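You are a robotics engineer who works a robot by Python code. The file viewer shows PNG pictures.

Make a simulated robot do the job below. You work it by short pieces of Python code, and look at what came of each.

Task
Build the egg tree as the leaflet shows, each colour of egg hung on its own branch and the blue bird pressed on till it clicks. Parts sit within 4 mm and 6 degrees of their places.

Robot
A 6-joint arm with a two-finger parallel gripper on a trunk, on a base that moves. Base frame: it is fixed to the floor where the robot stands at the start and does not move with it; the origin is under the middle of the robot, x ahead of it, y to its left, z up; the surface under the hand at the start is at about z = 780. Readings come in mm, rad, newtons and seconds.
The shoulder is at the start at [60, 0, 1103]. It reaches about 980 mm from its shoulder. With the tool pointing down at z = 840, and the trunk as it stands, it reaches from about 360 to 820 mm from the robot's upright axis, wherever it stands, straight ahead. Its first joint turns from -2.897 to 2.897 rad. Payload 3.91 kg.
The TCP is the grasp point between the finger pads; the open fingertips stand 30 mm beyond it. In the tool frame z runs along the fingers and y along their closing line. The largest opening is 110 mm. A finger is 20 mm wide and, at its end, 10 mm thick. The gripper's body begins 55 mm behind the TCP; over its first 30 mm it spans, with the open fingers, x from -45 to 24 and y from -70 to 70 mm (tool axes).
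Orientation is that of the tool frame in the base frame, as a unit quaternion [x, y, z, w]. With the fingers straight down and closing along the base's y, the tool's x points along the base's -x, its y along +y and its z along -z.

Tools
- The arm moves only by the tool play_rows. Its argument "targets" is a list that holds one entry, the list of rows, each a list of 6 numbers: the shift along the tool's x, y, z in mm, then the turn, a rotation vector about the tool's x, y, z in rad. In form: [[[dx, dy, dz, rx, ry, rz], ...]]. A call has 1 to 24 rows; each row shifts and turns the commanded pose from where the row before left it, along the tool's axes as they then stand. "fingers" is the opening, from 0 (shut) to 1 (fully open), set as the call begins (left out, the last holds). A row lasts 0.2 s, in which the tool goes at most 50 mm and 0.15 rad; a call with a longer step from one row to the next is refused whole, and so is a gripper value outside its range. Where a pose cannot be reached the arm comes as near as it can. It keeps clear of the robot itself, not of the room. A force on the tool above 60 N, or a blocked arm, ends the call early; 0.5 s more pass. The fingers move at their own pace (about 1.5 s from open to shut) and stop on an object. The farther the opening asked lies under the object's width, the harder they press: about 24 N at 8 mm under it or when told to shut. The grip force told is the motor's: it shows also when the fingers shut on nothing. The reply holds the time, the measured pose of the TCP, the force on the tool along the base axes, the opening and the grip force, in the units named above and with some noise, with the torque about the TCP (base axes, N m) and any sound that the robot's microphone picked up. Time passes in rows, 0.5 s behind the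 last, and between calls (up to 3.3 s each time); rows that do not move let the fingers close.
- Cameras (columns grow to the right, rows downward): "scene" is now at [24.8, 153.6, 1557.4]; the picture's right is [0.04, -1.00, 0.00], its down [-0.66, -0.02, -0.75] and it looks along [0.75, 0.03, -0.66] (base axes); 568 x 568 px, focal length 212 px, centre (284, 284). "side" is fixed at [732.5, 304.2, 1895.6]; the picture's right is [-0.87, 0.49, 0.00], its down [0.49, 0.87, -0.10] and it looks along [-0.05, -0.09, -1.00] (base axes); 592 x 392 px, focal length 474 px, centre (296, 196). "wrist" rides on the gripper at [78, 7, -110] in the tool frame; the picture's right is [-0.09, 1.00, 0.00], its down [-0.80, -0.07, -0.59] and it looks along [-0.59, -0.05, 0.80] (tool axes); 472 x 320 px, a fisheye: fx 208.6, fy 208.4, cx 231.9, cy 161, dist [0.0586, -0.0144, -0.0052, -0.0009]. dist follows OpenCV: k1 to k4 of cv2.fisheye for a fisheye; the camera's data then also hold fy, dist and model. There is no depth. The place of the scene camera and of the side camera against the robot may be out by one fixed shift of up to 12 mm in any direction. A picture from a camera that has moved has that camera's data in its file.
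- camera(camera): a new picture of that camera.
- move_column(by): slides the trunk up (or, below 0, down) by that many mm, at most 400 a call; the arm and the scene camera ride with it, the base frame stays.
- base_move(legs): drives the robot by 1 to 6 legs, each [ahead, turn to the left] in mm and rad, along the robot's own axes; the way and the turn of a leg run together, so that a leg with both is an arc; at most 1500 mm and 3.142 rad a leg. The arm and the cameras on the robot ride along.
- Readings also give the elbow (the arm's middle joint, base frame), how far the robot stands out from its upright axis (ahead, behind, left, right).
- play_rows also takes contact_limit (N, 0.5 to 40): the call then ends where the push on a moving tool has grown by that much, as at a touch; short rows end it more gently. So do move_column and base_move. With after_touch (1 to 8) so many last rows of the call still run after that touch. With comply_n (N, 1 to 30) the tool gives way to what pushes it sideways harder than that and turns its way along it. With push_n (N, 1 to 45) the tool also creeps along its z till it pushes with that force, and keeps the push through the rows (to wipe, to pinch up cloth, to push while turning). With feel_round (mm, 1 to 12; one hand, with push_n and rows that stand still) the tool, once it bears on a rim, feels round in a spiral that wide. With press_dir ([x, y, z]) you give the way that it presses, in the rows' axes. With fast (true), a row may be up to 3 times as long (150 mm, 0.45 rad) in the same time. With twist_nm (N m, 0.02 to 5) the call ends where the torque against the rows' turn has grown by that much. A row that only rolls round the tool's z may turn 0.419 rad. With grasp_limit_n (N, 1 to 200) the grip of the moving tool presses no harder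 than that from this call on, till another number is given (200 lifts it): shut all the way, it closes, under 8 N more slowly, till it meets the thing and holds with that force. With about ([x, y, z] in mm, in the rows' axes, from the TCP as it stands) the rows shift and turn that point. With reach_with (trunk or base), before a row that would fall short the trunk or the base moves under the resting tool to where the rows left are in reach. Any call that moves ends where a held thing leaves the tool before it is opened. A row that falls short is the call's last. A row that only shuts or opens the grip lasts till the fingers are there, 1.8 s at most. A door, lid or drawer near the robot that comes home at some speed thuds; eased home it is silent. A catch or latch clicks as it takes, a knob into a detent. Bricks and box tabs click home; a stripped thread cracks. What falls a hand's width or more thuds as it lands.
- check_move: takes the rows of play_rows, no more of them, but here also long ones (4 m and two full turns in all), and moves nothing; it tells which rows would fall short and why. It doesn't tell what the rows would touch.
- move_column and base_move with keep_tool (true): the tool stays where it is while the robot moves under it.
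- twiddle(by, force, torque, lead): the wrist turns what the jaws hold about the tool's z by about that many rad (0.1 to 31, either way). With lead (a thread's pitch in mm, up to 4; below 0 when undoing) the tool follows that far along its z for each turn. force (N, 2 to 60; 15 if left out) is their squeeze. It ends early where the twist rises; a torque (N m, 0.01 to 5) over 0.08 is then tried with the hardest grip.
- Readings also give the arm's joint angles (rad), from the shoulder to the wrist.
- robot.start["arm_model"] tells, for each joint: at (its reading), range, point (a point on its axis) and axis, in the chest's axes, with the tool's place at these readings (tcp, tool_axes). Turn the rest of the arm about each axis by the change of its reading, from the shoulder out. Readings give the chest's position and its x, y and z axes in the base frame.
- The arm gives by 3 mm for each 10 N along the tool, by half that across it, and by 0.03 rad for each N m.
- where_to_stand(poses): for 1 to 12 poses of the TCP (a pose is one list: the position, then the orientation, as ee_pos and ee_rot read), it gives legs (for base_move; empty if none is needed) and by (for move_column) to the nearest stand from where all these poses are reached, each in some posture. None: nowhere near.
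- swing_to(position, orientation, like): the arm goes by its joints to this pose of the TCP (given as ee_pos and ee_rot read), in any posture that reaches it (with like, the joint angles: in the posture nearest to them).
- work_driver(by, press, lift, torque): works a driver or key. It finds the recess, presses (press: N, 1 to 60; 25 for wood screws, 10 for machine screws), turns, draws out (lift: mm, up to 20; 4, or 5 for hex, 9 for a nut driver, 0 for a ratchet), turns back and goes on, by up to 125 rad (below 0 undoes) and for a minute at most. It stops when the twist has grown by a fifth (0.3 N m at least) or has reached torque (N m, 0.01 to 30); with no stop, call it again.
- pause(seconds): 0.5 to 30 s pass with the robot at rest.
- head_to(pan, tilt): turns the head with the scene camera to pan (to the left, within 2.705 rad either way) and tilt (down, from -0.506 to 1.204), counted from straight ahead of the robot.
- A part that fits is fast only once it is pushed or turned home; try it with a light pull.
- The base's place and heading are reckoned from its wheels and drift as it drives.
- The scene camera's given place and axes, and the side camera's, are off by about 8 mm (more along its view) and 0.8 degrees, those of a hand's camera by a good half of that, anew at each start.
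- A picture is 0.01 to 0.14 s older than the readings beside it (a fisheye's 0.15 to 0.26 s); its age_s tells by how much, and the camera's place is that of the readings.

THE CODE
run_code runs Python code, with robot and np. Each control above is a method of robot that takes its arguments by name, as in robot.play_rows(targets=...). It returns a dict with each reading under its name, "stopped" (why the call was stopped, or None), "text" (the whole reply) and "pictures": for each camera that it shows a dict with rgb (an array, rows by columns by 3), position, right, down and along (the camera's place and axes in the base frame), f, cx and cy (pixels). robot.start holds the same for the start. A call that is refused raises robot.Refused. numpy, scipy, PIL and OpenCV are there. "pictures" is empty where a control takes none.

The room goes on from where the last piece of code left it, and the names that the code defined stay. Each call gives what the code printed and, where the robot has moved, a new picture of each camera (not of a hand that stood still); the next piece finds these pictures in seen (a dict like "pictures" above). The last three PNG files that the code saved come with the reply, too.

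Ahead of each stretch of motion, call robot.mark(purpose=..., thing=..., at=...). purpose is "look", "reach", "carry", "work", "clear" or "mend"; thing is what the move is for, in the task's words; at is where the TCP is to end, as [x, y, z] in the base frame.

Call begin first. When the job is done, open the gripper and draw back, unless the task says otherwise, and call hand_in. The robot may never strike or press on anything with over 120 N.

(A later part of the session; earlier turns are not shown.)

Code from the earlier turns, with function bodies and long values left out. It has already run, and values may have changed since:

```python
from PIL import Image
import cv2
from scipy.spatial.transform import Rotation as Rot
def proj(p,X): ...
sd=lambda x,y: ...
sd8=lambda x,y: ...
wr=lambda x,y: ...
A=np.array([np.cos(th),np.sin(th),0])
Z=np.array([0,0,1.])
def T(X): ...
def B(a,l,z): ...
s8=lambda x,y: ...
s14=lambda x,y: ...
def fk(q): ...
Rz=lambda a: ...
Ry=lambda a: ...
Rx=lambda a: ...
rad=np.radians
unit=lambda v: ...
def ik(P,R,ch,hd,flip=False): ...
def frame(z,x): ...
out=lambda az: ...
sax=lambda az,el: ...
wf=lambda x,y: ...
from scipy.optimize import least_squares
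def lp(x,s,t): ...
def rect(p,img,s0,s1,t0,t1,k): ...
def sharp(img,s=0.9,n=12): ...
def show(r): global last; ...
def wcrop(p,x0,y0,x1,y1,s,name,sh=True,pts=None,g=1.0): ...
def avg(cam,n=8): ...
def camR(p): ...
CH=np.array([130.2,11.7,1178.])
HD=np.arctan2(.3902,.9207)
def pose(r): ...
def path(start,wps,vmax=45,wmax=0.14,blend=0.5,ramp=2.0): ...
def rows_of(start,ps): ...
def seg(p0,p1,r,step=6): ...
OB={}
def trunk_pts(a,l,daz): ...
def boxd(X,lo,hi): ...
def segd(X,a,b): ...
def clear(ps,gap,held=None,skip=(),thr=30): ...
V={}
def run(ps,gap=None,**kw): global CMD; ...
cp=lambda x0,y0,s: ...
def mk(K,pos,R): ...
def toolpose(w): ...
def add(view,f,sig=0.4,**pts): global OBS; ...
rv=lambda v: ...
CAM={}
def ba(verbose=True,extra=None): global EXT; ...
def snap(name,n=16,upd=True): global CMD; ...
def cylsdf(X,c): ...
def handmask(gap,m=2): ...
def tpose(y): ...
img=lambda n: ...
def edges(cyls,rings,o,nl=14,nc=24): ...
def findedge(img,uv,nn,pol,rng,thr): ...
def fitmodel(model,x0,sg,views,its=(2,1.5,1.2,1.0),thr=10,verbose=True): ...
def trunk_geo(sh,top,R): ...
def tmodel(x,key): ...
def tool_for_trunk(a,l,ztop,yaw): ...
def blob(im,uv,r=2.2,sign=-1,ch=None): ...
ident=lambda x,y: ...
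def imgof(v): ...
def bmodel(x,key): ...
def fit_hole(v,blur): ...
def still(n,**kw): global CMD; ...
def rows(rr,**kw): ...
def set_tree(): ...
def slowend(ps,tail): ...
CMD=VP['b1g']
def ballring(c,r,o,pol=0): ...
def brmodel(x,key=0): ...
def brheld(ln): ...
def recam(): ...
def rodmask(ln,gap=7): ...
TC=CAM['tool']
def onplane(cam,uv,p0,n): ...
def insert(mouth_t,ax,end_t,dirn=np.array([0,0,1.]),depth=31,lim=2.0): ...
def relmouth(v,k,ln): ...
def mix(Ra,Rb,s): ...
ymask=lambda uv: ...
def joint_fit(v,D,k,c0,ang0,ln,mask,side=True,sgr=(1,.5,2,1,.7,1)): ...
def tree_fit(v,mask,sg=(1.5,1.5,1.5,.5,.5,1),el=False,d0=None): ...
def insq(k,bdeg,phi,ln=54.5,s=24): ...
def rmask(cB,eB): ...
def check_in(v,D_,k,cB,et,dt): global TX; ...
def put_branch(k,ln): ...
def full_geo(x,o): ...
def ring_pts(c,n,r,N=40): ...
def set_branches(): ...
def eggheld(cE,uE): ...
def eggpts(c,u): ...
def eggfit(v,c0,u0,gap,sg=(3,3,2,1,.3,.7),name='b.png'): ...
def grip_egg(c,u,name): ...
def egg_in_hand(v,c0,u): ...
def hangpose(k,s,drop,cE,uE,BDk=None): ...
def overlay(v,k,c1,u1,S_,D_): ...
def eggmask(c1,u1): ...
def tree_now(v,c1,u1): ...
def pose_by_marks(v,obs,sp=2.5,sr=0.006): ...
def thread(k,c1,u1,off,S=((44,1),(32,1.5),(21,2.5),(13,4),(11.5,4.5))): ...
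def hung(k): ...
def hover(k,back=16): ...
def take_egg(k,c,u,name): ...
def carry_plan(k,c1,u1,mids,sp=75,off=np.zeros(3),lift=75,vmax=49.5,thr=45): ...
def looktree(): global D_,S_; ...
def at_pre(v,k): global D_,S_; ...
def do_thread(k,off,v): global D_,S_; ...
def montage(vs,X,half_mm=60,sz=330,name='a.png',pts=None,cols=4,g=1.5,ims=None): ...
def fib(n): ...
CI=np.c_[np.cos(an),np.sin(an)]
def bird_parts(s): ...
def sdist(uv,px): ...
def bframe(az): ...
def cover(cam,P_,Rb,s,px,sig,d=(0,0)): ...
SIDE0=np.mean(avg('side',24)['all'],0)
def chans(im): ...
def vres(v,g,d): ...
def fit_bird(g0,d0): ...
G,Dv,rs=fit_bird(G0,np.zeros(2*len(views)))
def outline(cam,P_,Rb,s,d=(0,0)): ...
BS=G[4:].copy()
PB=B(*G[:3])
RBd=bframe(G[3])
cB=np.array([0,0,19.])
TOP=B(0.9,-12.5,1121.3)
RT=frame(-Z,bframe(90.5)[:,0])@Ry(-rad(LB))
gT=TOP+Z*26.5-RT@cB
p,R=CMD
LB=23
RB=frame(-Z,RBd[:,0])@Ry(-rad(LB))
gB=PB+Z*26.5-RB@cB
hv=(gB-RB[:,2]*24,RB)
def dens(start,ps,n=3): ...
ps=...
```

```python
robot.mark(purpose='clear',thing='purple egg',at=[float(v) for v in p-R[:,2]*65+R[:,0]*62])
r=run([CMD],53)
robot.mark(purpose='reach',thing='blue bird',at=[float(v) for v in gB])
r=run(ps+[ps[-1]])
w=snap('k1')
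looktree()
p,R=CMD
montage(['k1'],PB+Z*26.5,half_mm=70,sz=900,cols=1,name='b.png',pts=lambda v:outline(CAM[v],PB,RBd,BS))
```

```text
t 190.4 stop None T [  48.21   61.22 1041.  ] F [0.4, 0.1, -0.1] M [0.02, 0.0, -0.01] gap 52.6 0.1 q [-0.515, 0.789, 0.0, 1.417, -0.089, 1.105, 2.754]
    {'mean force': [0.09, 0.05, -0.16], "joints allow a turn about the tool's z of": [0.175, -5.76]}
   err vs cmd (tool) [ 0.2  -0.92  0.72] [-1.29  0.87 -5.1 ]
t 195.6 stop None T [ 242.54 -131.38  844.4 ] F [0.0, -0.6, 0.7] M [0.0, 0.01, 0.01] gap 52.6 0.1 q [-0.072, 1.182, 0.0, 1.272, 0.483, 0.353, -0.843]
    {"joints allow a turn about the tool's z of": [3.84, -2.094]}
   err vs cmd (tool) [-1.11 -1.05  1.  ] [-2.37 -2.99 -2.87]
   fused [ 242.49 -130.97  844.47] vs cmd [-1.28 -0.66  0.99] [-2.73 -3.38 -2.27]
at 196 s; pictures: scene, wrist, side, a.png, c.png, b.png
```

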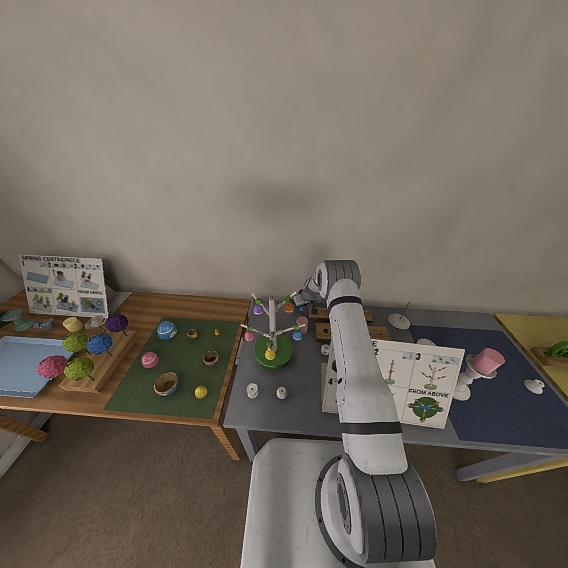

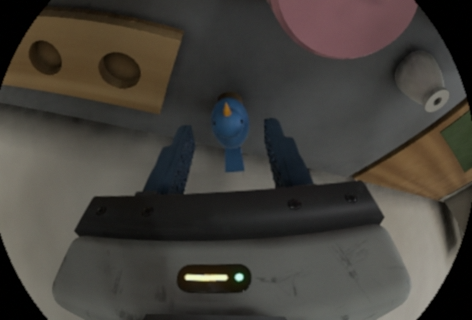

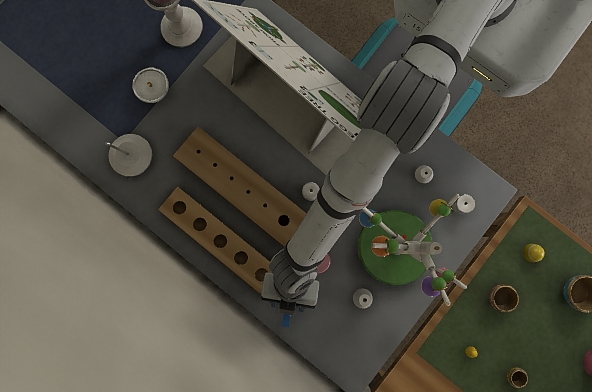

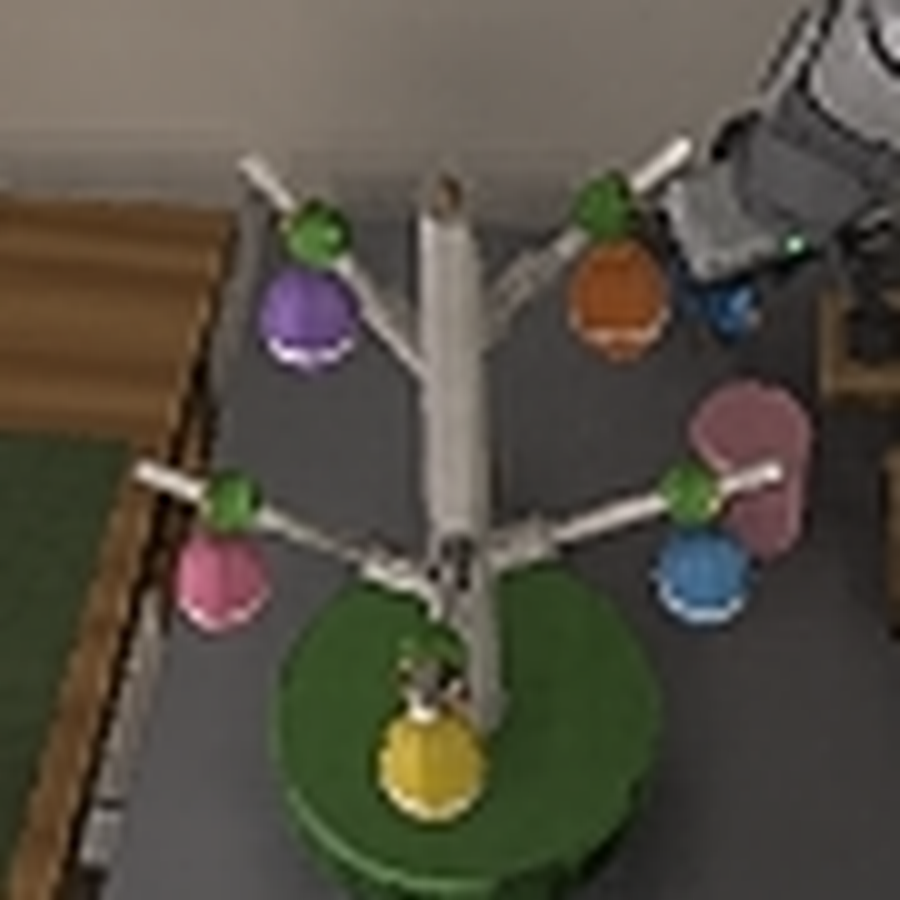

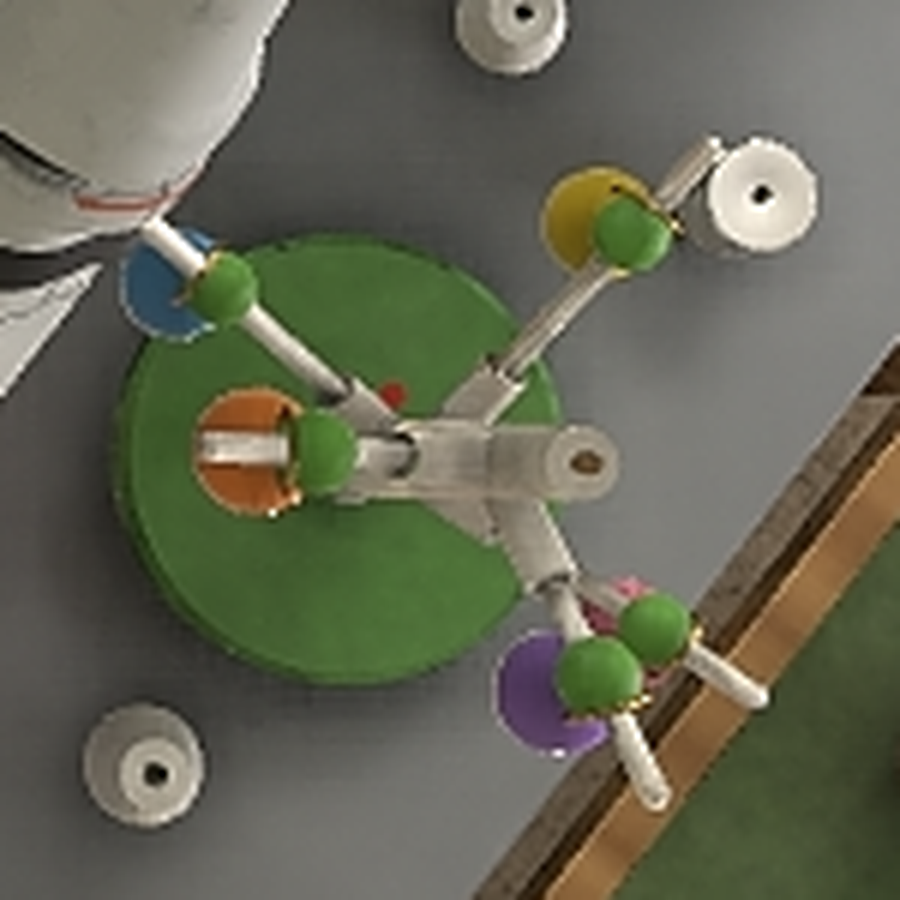

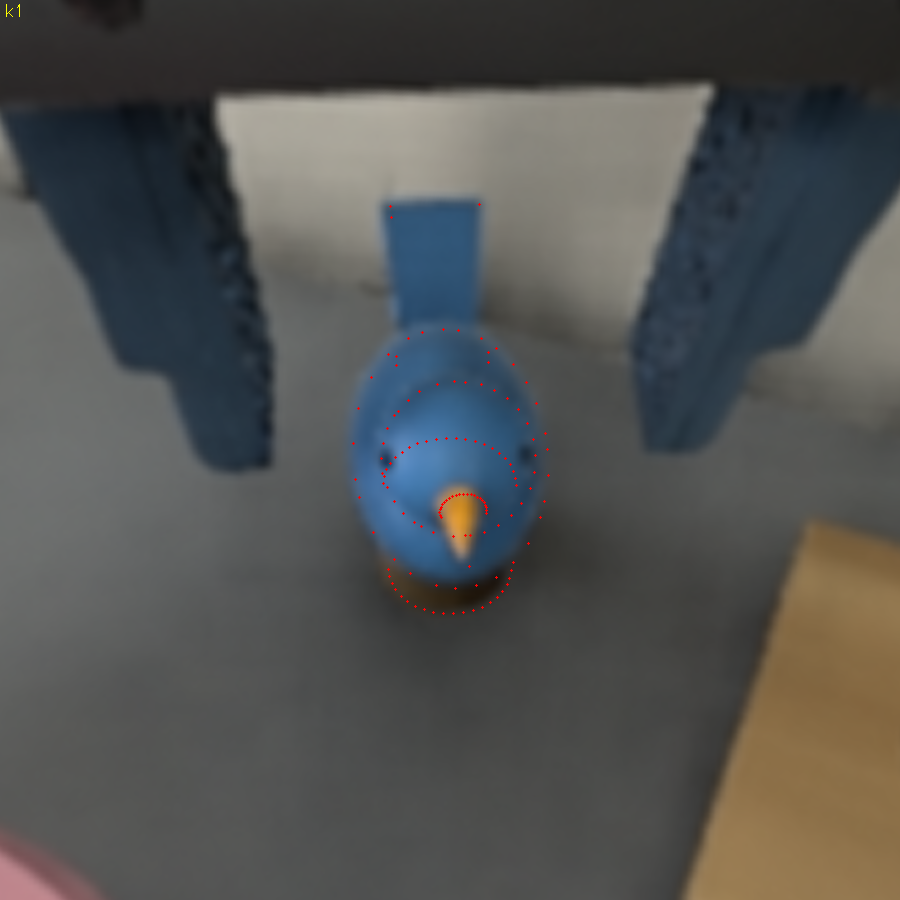

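```python
DT=avg('side',24); ST=avg('scene',24)
def bird_fit(cam,im,P_,Rb,sg,sig=.95,mask=None,s=None,m=5):
    s=BS if s is None else s
    uv=[proj(cam,P_+q@Rb.T) for q in bird_parts(s).values()]; U=np.vstack(uv); lo=np.floor(U.min(0)-m).astype(int); hi=np.ceil(U.max(0)+m).astype(int)
    gx,gy=np.meshgrid(np.arange(lo[0],hi[0]),np.arange(lo[1],hi[1])); px=np.c_[gx.ravel(),gy.ravel()].astype(float)
    ok=np.min([sdist(q,px) for q in uv],0)<m
    if mask is not None: ok&=mask(px)
    px=px[ok]; y=chans(im)[px[:,1].astype(int),px[:,0].astype(int)]; cen=P_+Rb@[0,0,26.5]; sg=np.array(sg,float)
    def ps_(x):
        R2=Rb@Rot.from_rotvec(rad(x[3:])).as_matrix(); return cen+Rb@x[:3]-R2@[0,0,26.5],R2
    def f(x):
        b,k,ft=cover(cam,*ps_(x),s,px,sig); q=(px-px.mean(0))/20; M=np.c_[1-b-k-ft,b,k,ft,b[:,None]*q]
        co=np.linalg.solve(M.T@M+1e-2*np.eye(6),M.T@y); return np.r_[((M@co-y)/abs(co[1,0]-co[0,0])).ravel()/.3,x/sg]
    rs=least_squares(f,np.zeros(6),loss='soft_l1',diff_step=None,x_scale=np.minimum(sg,1)); sd=np.sqrt(np.diag(np.linalg.inv(rs.jac.T@rs.jac)))
    print('bird shift (own axes)',rs.x.round(2),'sd',sd.round(2)); return ps_(rs.x)
P1,R1=bird_fit(CAM['k1'],imgof('k1'),PB,RBd,(2,2,.5,.1,.1,1),mask=handmask(53,2))
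g=P1+Z*26.5-RB@cB; Rg=frame(-Z,unit(R1[:,0]*[1,1,0]))@Ry(-rad(LB))
d=R.T@(g-p); print(d)
r=run([(p+R@(d*[min(1,s*1.6),min(1,s*1.6),s]),mix(R,Rg,min(1,s*1.6))) for s in(.2,.42,.64,.85,1,1)],40,contact_limit=8)
w=snap('k2')
P2,R2=bird_fit(CAM['k2'],imgof('k2'),P1,R1,(2,2,.5,.1,.1,1),mask=handmask(last['finger_gap'],2))
p,R=CMD; print('body centre in tool',R.T@(P2+R2@[0,0,26.5]-p))
montage(['k2'],PB+Z*26.5,half_mm=70,sz=900,cols=1,name='b.png',pts=lambda v:outline(CAM[v],P2,R2,BS))
```

```text
bird shift (own axes) [-2.25 -0.53 -0.86 -0.08  0.48  0.03] sd [0.25 0.04 0.22 0.12 0.11 0.07]
[-0.58  1.15 24.77]
t 197.3 stop None T [ 248.98 -125.91  821.2 ] F [0.2, 0.0, -0.1] M [0.01, 0.02, 0.03] gap 39.8 0.1 q [-0.082, 1.243, 0.0, 1.206, 0.447, 0.353, -0.803]
    {"joints allow a turn about the tool's z of": [3.84, -2.094]}
   err vs cmd (tool) [ 2.28  0.1  -0.17] [ 4.59  0.54 -5.53]
   fused [ 248.87 -124.8   821.3 ] vs cmd [ 1.84  1.14 -0.1 ] [ 3.86  0.39 -5.28]
bird shift (own axes) [-1.8  -0.5  -2.12 -0.26 -0.62  0.08] sd [0.23 0.04 0.22 0.22 0.12 0.08]
body centre in tool [-2.49 -0.6  21.66]
at 197 s; pictures: scene, wrist, side, b.png
```

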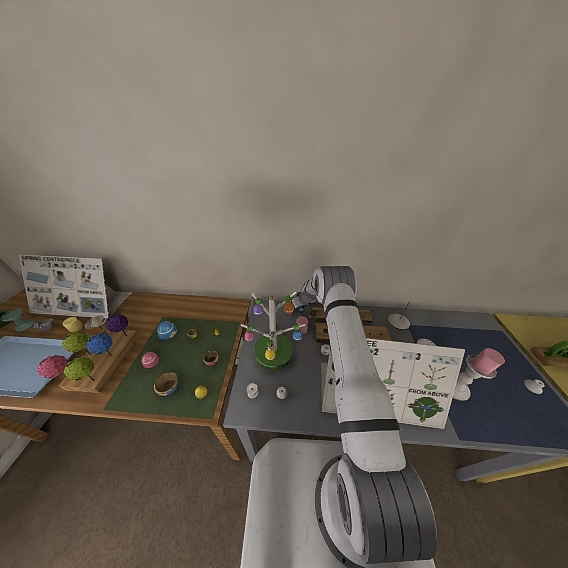

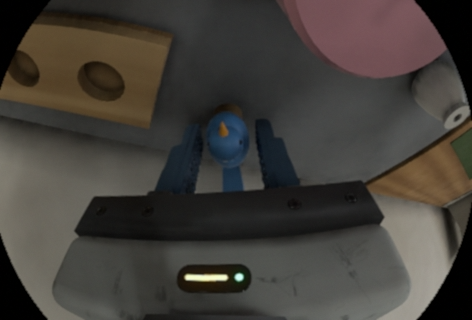

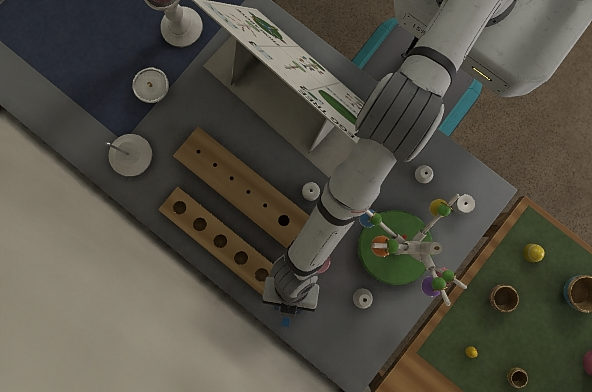

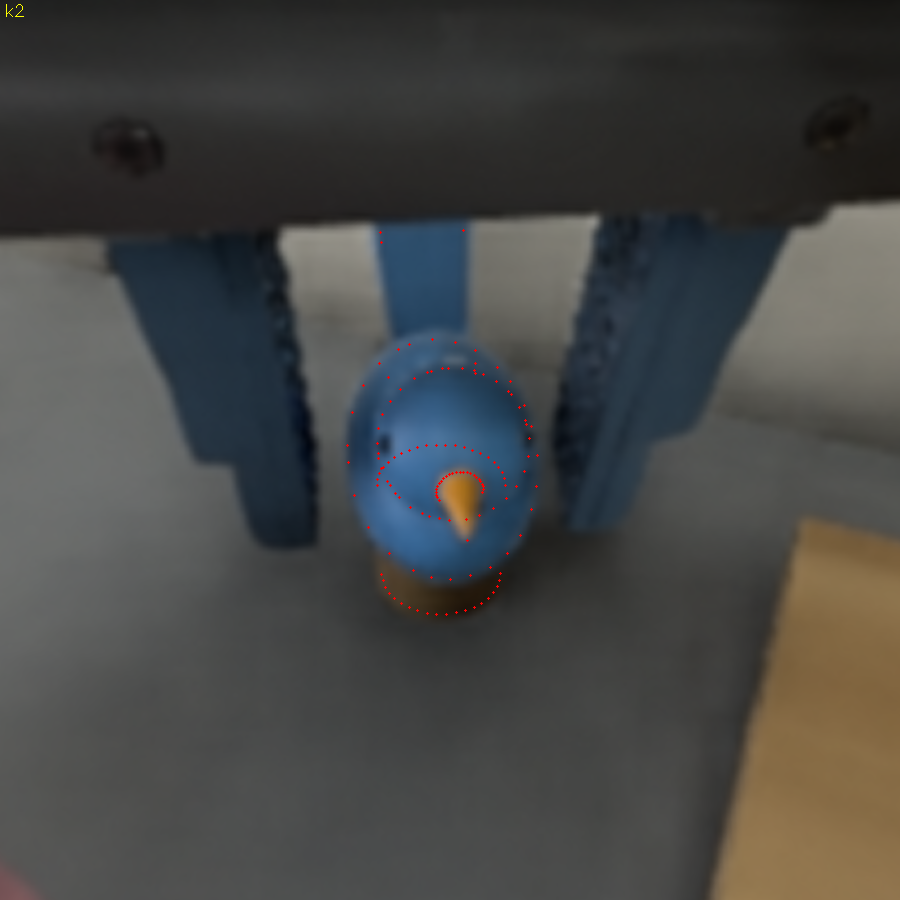

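```python
r=run([CMD],0,grasp_limit_n=40)
w=snap('k3')
p,R=CMD
wcrop(V['k2'],180,85,280,200,7,'a.png',g=1.6); wcrop(V['k3'],180,85,280,200,7,'b.png',g=1.6)
Image.fromarray(np.hstack([np.array(Image.open('a.png')),np.array(Image.open('b.png'))])).save('c.png')
```

```text
t 198.1 stop None T [ 249.94 -124.89  820.5 ] F [0.2, 0.5, -0.4] M [0.0, -0.01, 0.0] gap 27.9 24.5 q [-0.082, 1.244, 0.0, 1.204, 0.445, 0.353, -0.801]
    {'mean force': [0.3, 0.13, -0.2], "joints allow a turn about the tool's z of": [3.84, -2.094]}
   err vs cmd (tool) [-0.51 -0.6   1.09] [ 0.73  0.16 -0.25]
   fused [ 249.85 -124.88  820.55] vs cmd [-0.46 -0.54  1.02] [1.15 0.08 0.02]
at 198 s; pictures: scene, wrist, side, a.png, b.png, c.png
```

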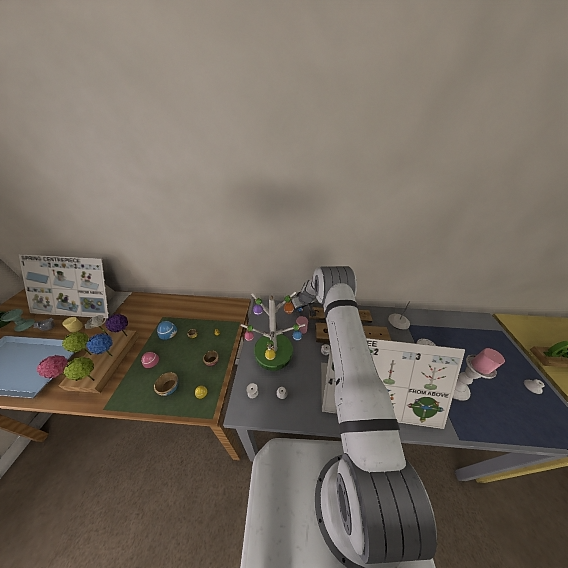

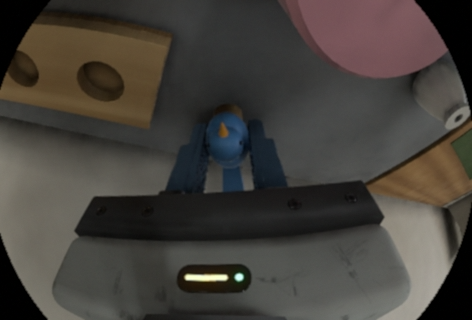

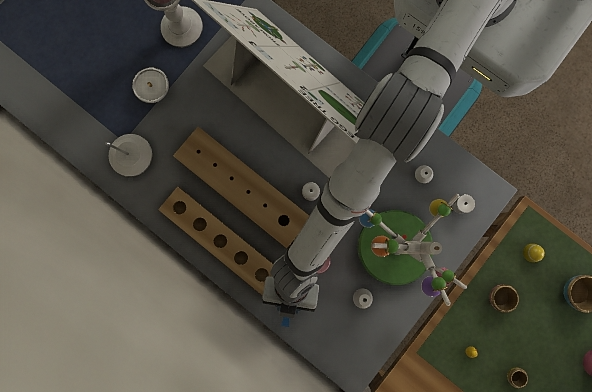

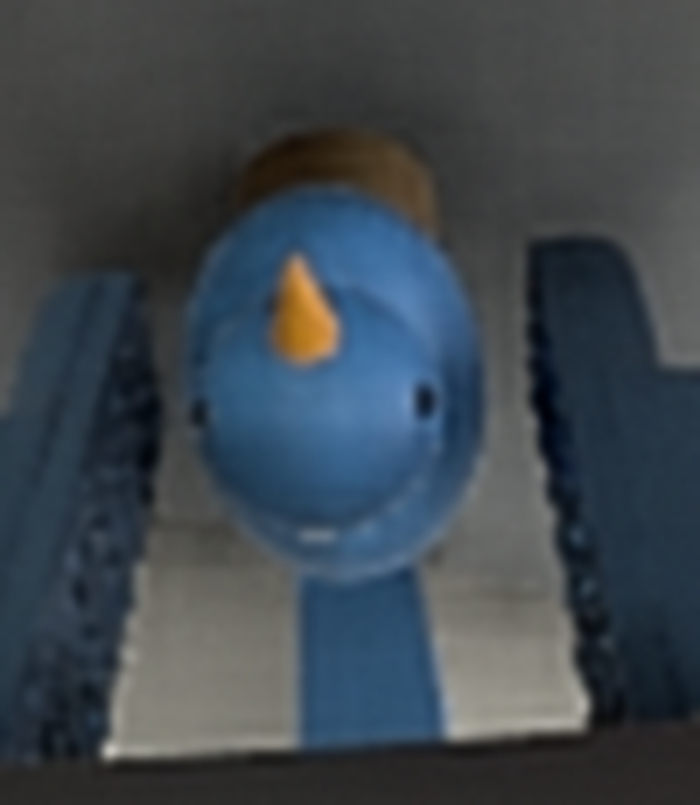

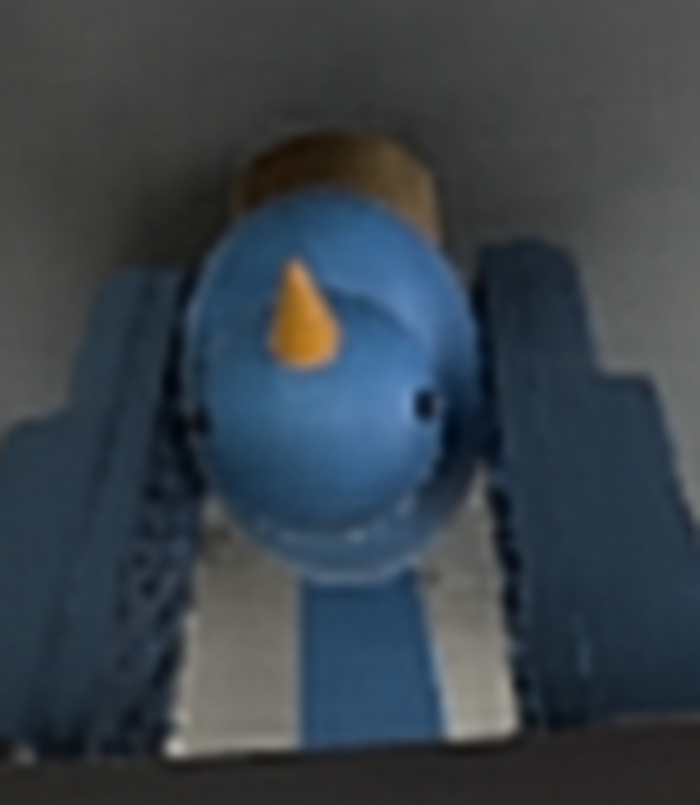

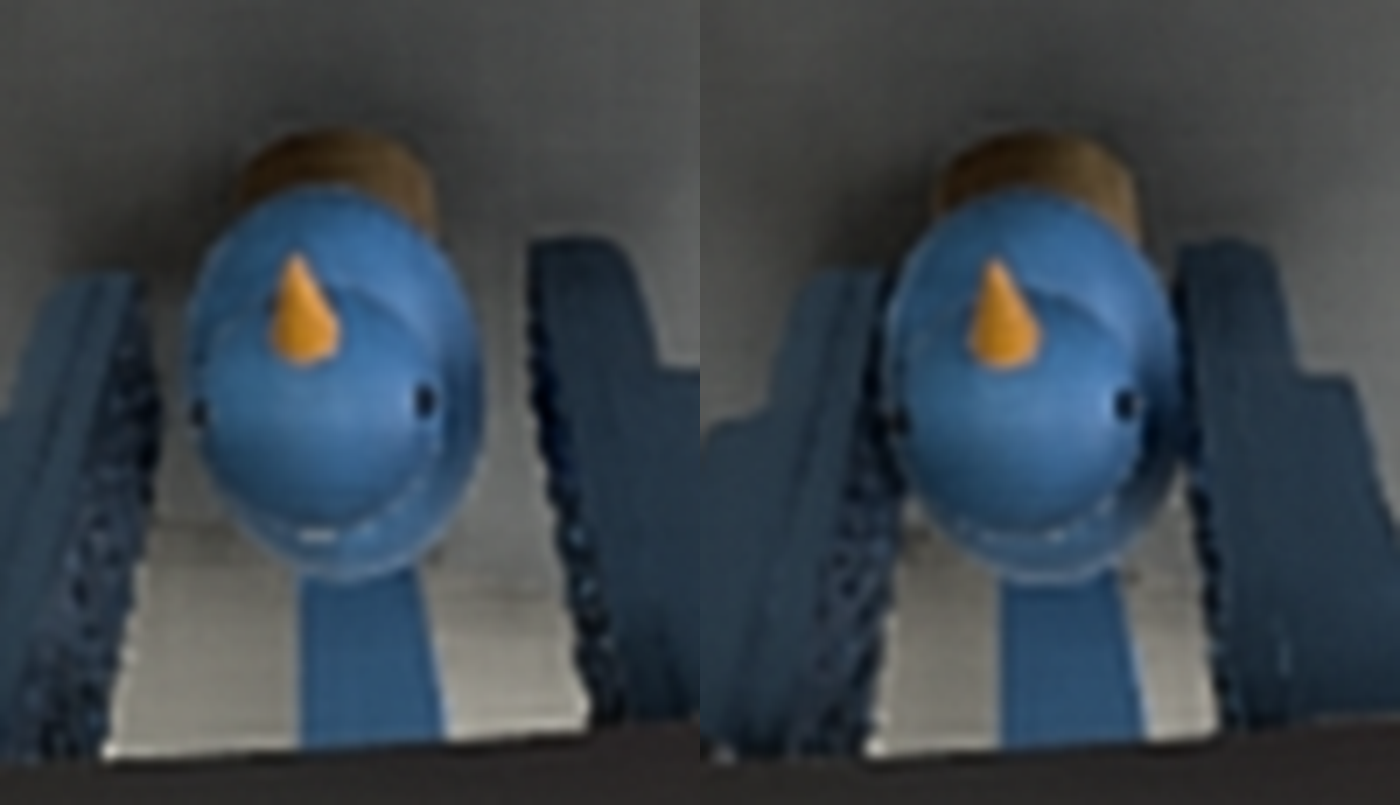

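```python
p,R=CMD
RbT=R.T@bframe(G[3]); 
los=unit(np.array([-2.49,-.6,21.66])-TC['position']); cb=np.array([-2.9,-.55,21.4]); cb=cb-los*(cb[2]-18.5)/los[2]; print(cb,TC['position'])
fT=cb-RbT@[0,0,26.5]
def birdheld(): return np.array([[*(fT+RbT@np.array(q[:3],float)),q[3]] for q in [(0,0,26.5,15),(12,0,26.5,13),(-12,0,26.5,13),(19,0,41.4,10.3),(33,0,41,4),(-28,0,35,8),(-40,0,42,8),(0,0,9,11)]])
def birdpose(h,off=np.zeros(3)):
    Rt=bframe(90.5)@RbT.T; return TOP+off+Z*h-Rt@fT,Rt
hp=birdpose(20)
ps=path(CMD,[(p+Z*70,R),(B(228,-138,1090),mix(R,hp[1],.1)),(B(130,-80,1200),mix(R,hp[1],.55)),(hp[0]+Z*28+A*8,hp[1]),hp],vmax=47,wmax=.148,ramp=2)
clear(dens(CMD,ps),30,birdheld(),skip=('bird',),thr=45); print(len(ps))
for q in ps: print(T(q[0]).round(),end=' ')
```

```text
[-1.18 -0.34 18.5 ] [  73.72    8.65 -106.59]
rows 66 near: {('wall', 'held'): (35, 4), ('table', 'finger'): (13, 0), ('table', 'held'): (3, 0), ('candle', 'body'): (37, 0), ('candle', 'cam'): (25, 0), ('rack', 'finger'): (31, 0), ('rack', 'held'): (41, 0), ('Bor', 'arm'): (29, 0), ('trunk', 'finger'): (22, 65), ('trunk', 'held'): (3, 65)}
  joint margin [2.31 0.82 0.99 2.42 0.65 0.74] max step [0.01 0.03 0.02 0.04 0.03 0.09] min q5 0.35
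22
[ 250. -125.  832.] [ 250. -125.  864.] [ 247. -126.  908.] [ 243. -129.  953.] [ 238. -132.  998.] [ 233. -135. 1042.] [ 226. -135. 1080.] [ 214. -130. 1105.] [ 199. -121. 1122.] [ 185. -112. 1139.] [ 170. -104. 1155.] [ 155.  -95. 1172.] [ 140.  -86. 1188.] [ 124.  -76. 1199.] [ 106.  -65. 1202.] [  88.  -53. 1204.] [  69.  -42. 1206.] [  51.  -30. 1208.] [  33.  -19. 1210.] [  16.   -9. 1206.] [   4.   -5. 1193.] [   1.   -4. 1184.]
at 198 s; pictures: none, as the robot has not moved
```

```python
OB.pop('bird')
robot.mark(purpose='carry',thing='blue bird',at=[float(v) for v in birdpose(0)[0]])
r=run(ps+[ps[-1]]*2)
w=snap('k4',24); S_=avg('scene',24); D_=avg('side',24)
p,R=CMD
pegp=np.vstack([ring_pts(TOP,Z,10,24),ring_pts(TOP,Z,3,8)])
def ov(v): return np.vstack([outline(CAM[v],p+R@fT,R@RbT,BS),pegp])
montage(['k4','side','S2'],TOP+Z*30,half_mm=60,sz=600,cols=3,name='a.png',pts=ov,ims={'side':np.mean(D_['all'],0),'S2':np.mean(S_['all'],0)},g=1.3)
wcrop(V['k4'],170,55,290,200,7,'b.png',g=1.2)
```

```text
t 203.1 stop None T [   4.68   -5.47 1187.4 ] F [0.6, -0.3, 0.3] M [0.02, 0.0, 0.01] gap 27.8 23.8 q [-0.546, 0.49, 0.0, 1.557, -0.339, 1.344, 2.255]
    {'mean force': [-0.16, 0.33, -0.97], "joints allow a turn about the tool's z of": [0.698, -5.236]}
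   err vs cmd (tool) [-2.35  3.27 -2.32] [4.53 0.01 0.88]
   fused [   4.04   -4.32 1187.77] vs cmd [-1.43  2.62 -3.11] [ 6.47 -1.9   0.43]
at 203 s; pictures: scene, wrist, side, a.png, b.png
```

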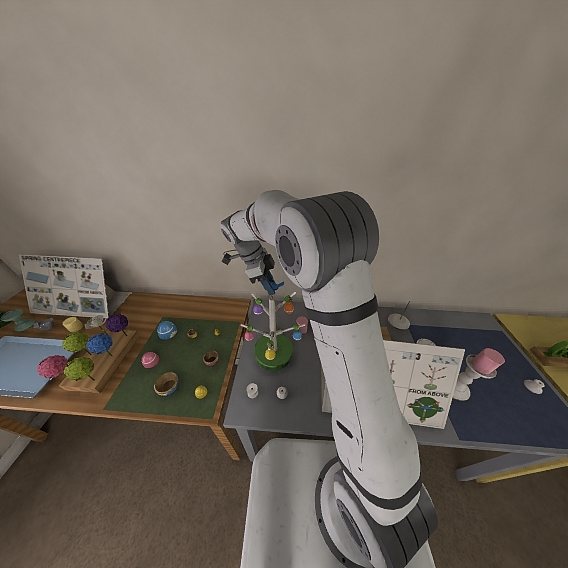

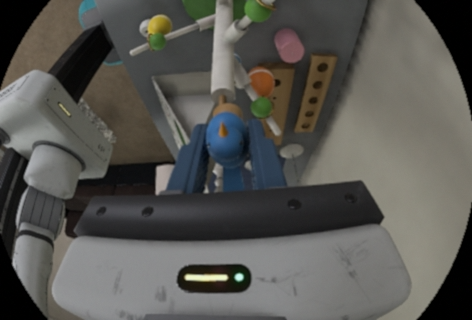

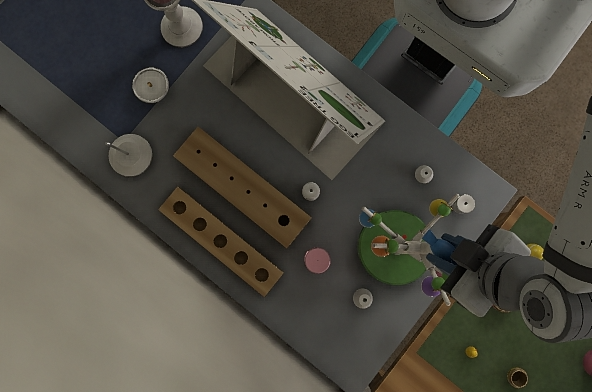

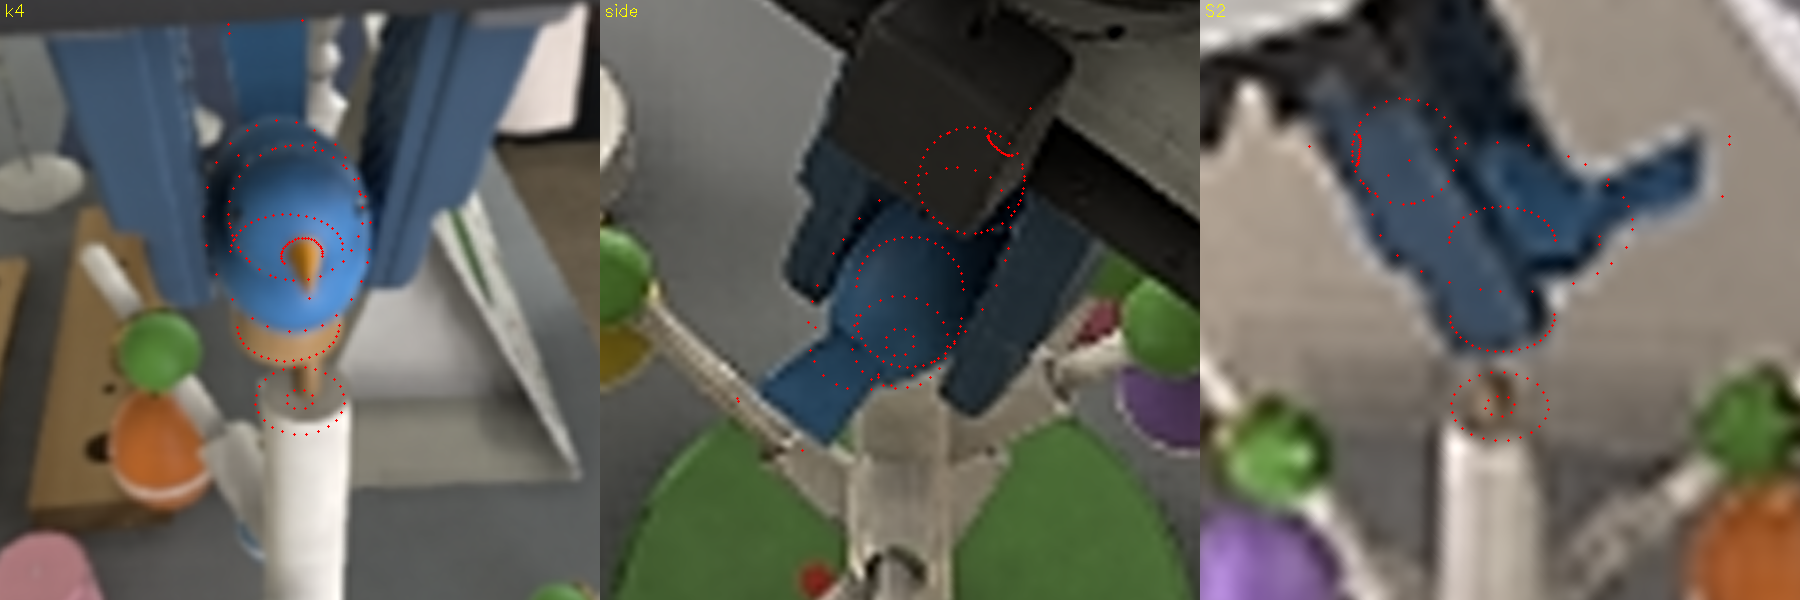

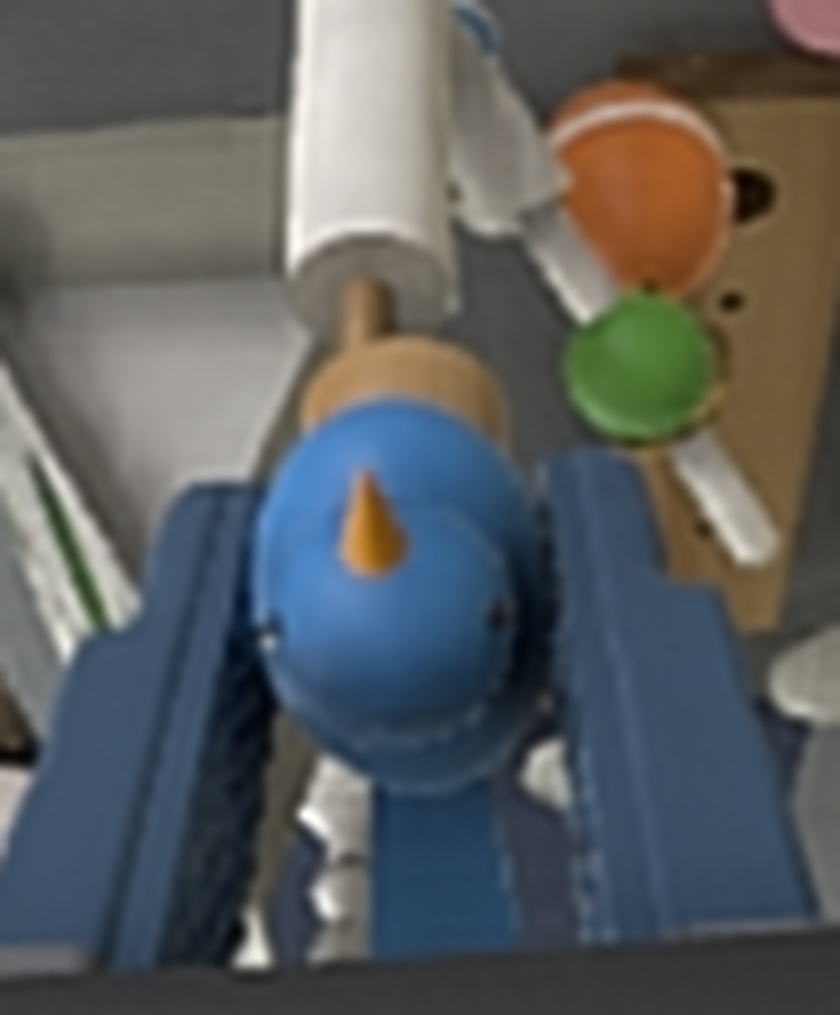

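```python
DK4,SK4=D_,S_
def zoom(im,x0,y0,w_,h_,s,g=1.,gam=1.,pts=None,pts2=None):
    t=np.clip(255*(np.clip(im*g,0,255)/255)**gam,0,255).astype(np.uint8)
    I=np.array(Image.fromarray(t).crop((x0,y0,x0+w_,y0+h_)).resize((int(w_*s),int(h_*s)),Image.BICUBIC))
    for P_,col in((pts,(255,0,0)),(pts2,(255,255,0))):
        if P_ is not None:
            for u,v in np.reshape(P_,(-1,2)): cv2.circle(I,(int(round((u+.5-x0)*s)),int(round((v+.5-y0)*s))),2,col,-1)
    return I
M_=lambda w:np.mean(w['all'],0)
Image.fromarray(np.hstack([zoom(M_(DK4),415,222,50,50,16,1.6,.75),zoom(M_(DT),415,222,50,50,16,1.6,1,pts=proj(CAM['side'],np.vstack([pegp,ring_pts(TOP+12*Z,Z,2.5,8)])))])).save('a.png')
Image.fromarray(np.hstack([zoom(SIDE0,264,284,50,50,16,1.6,.75)])).save('b.png')
Image.fromarray(np.hstack([zoom(M_(SK4),255,268,40,40,20,1.3,.9),zoom(M_(ST),255,268,40,40,20,1.2,1,pts=proj(CAM['S2'],pegp))])).save('c.png')
```

```text
at 203 s; pictures: a.png, b.png, c.png
```

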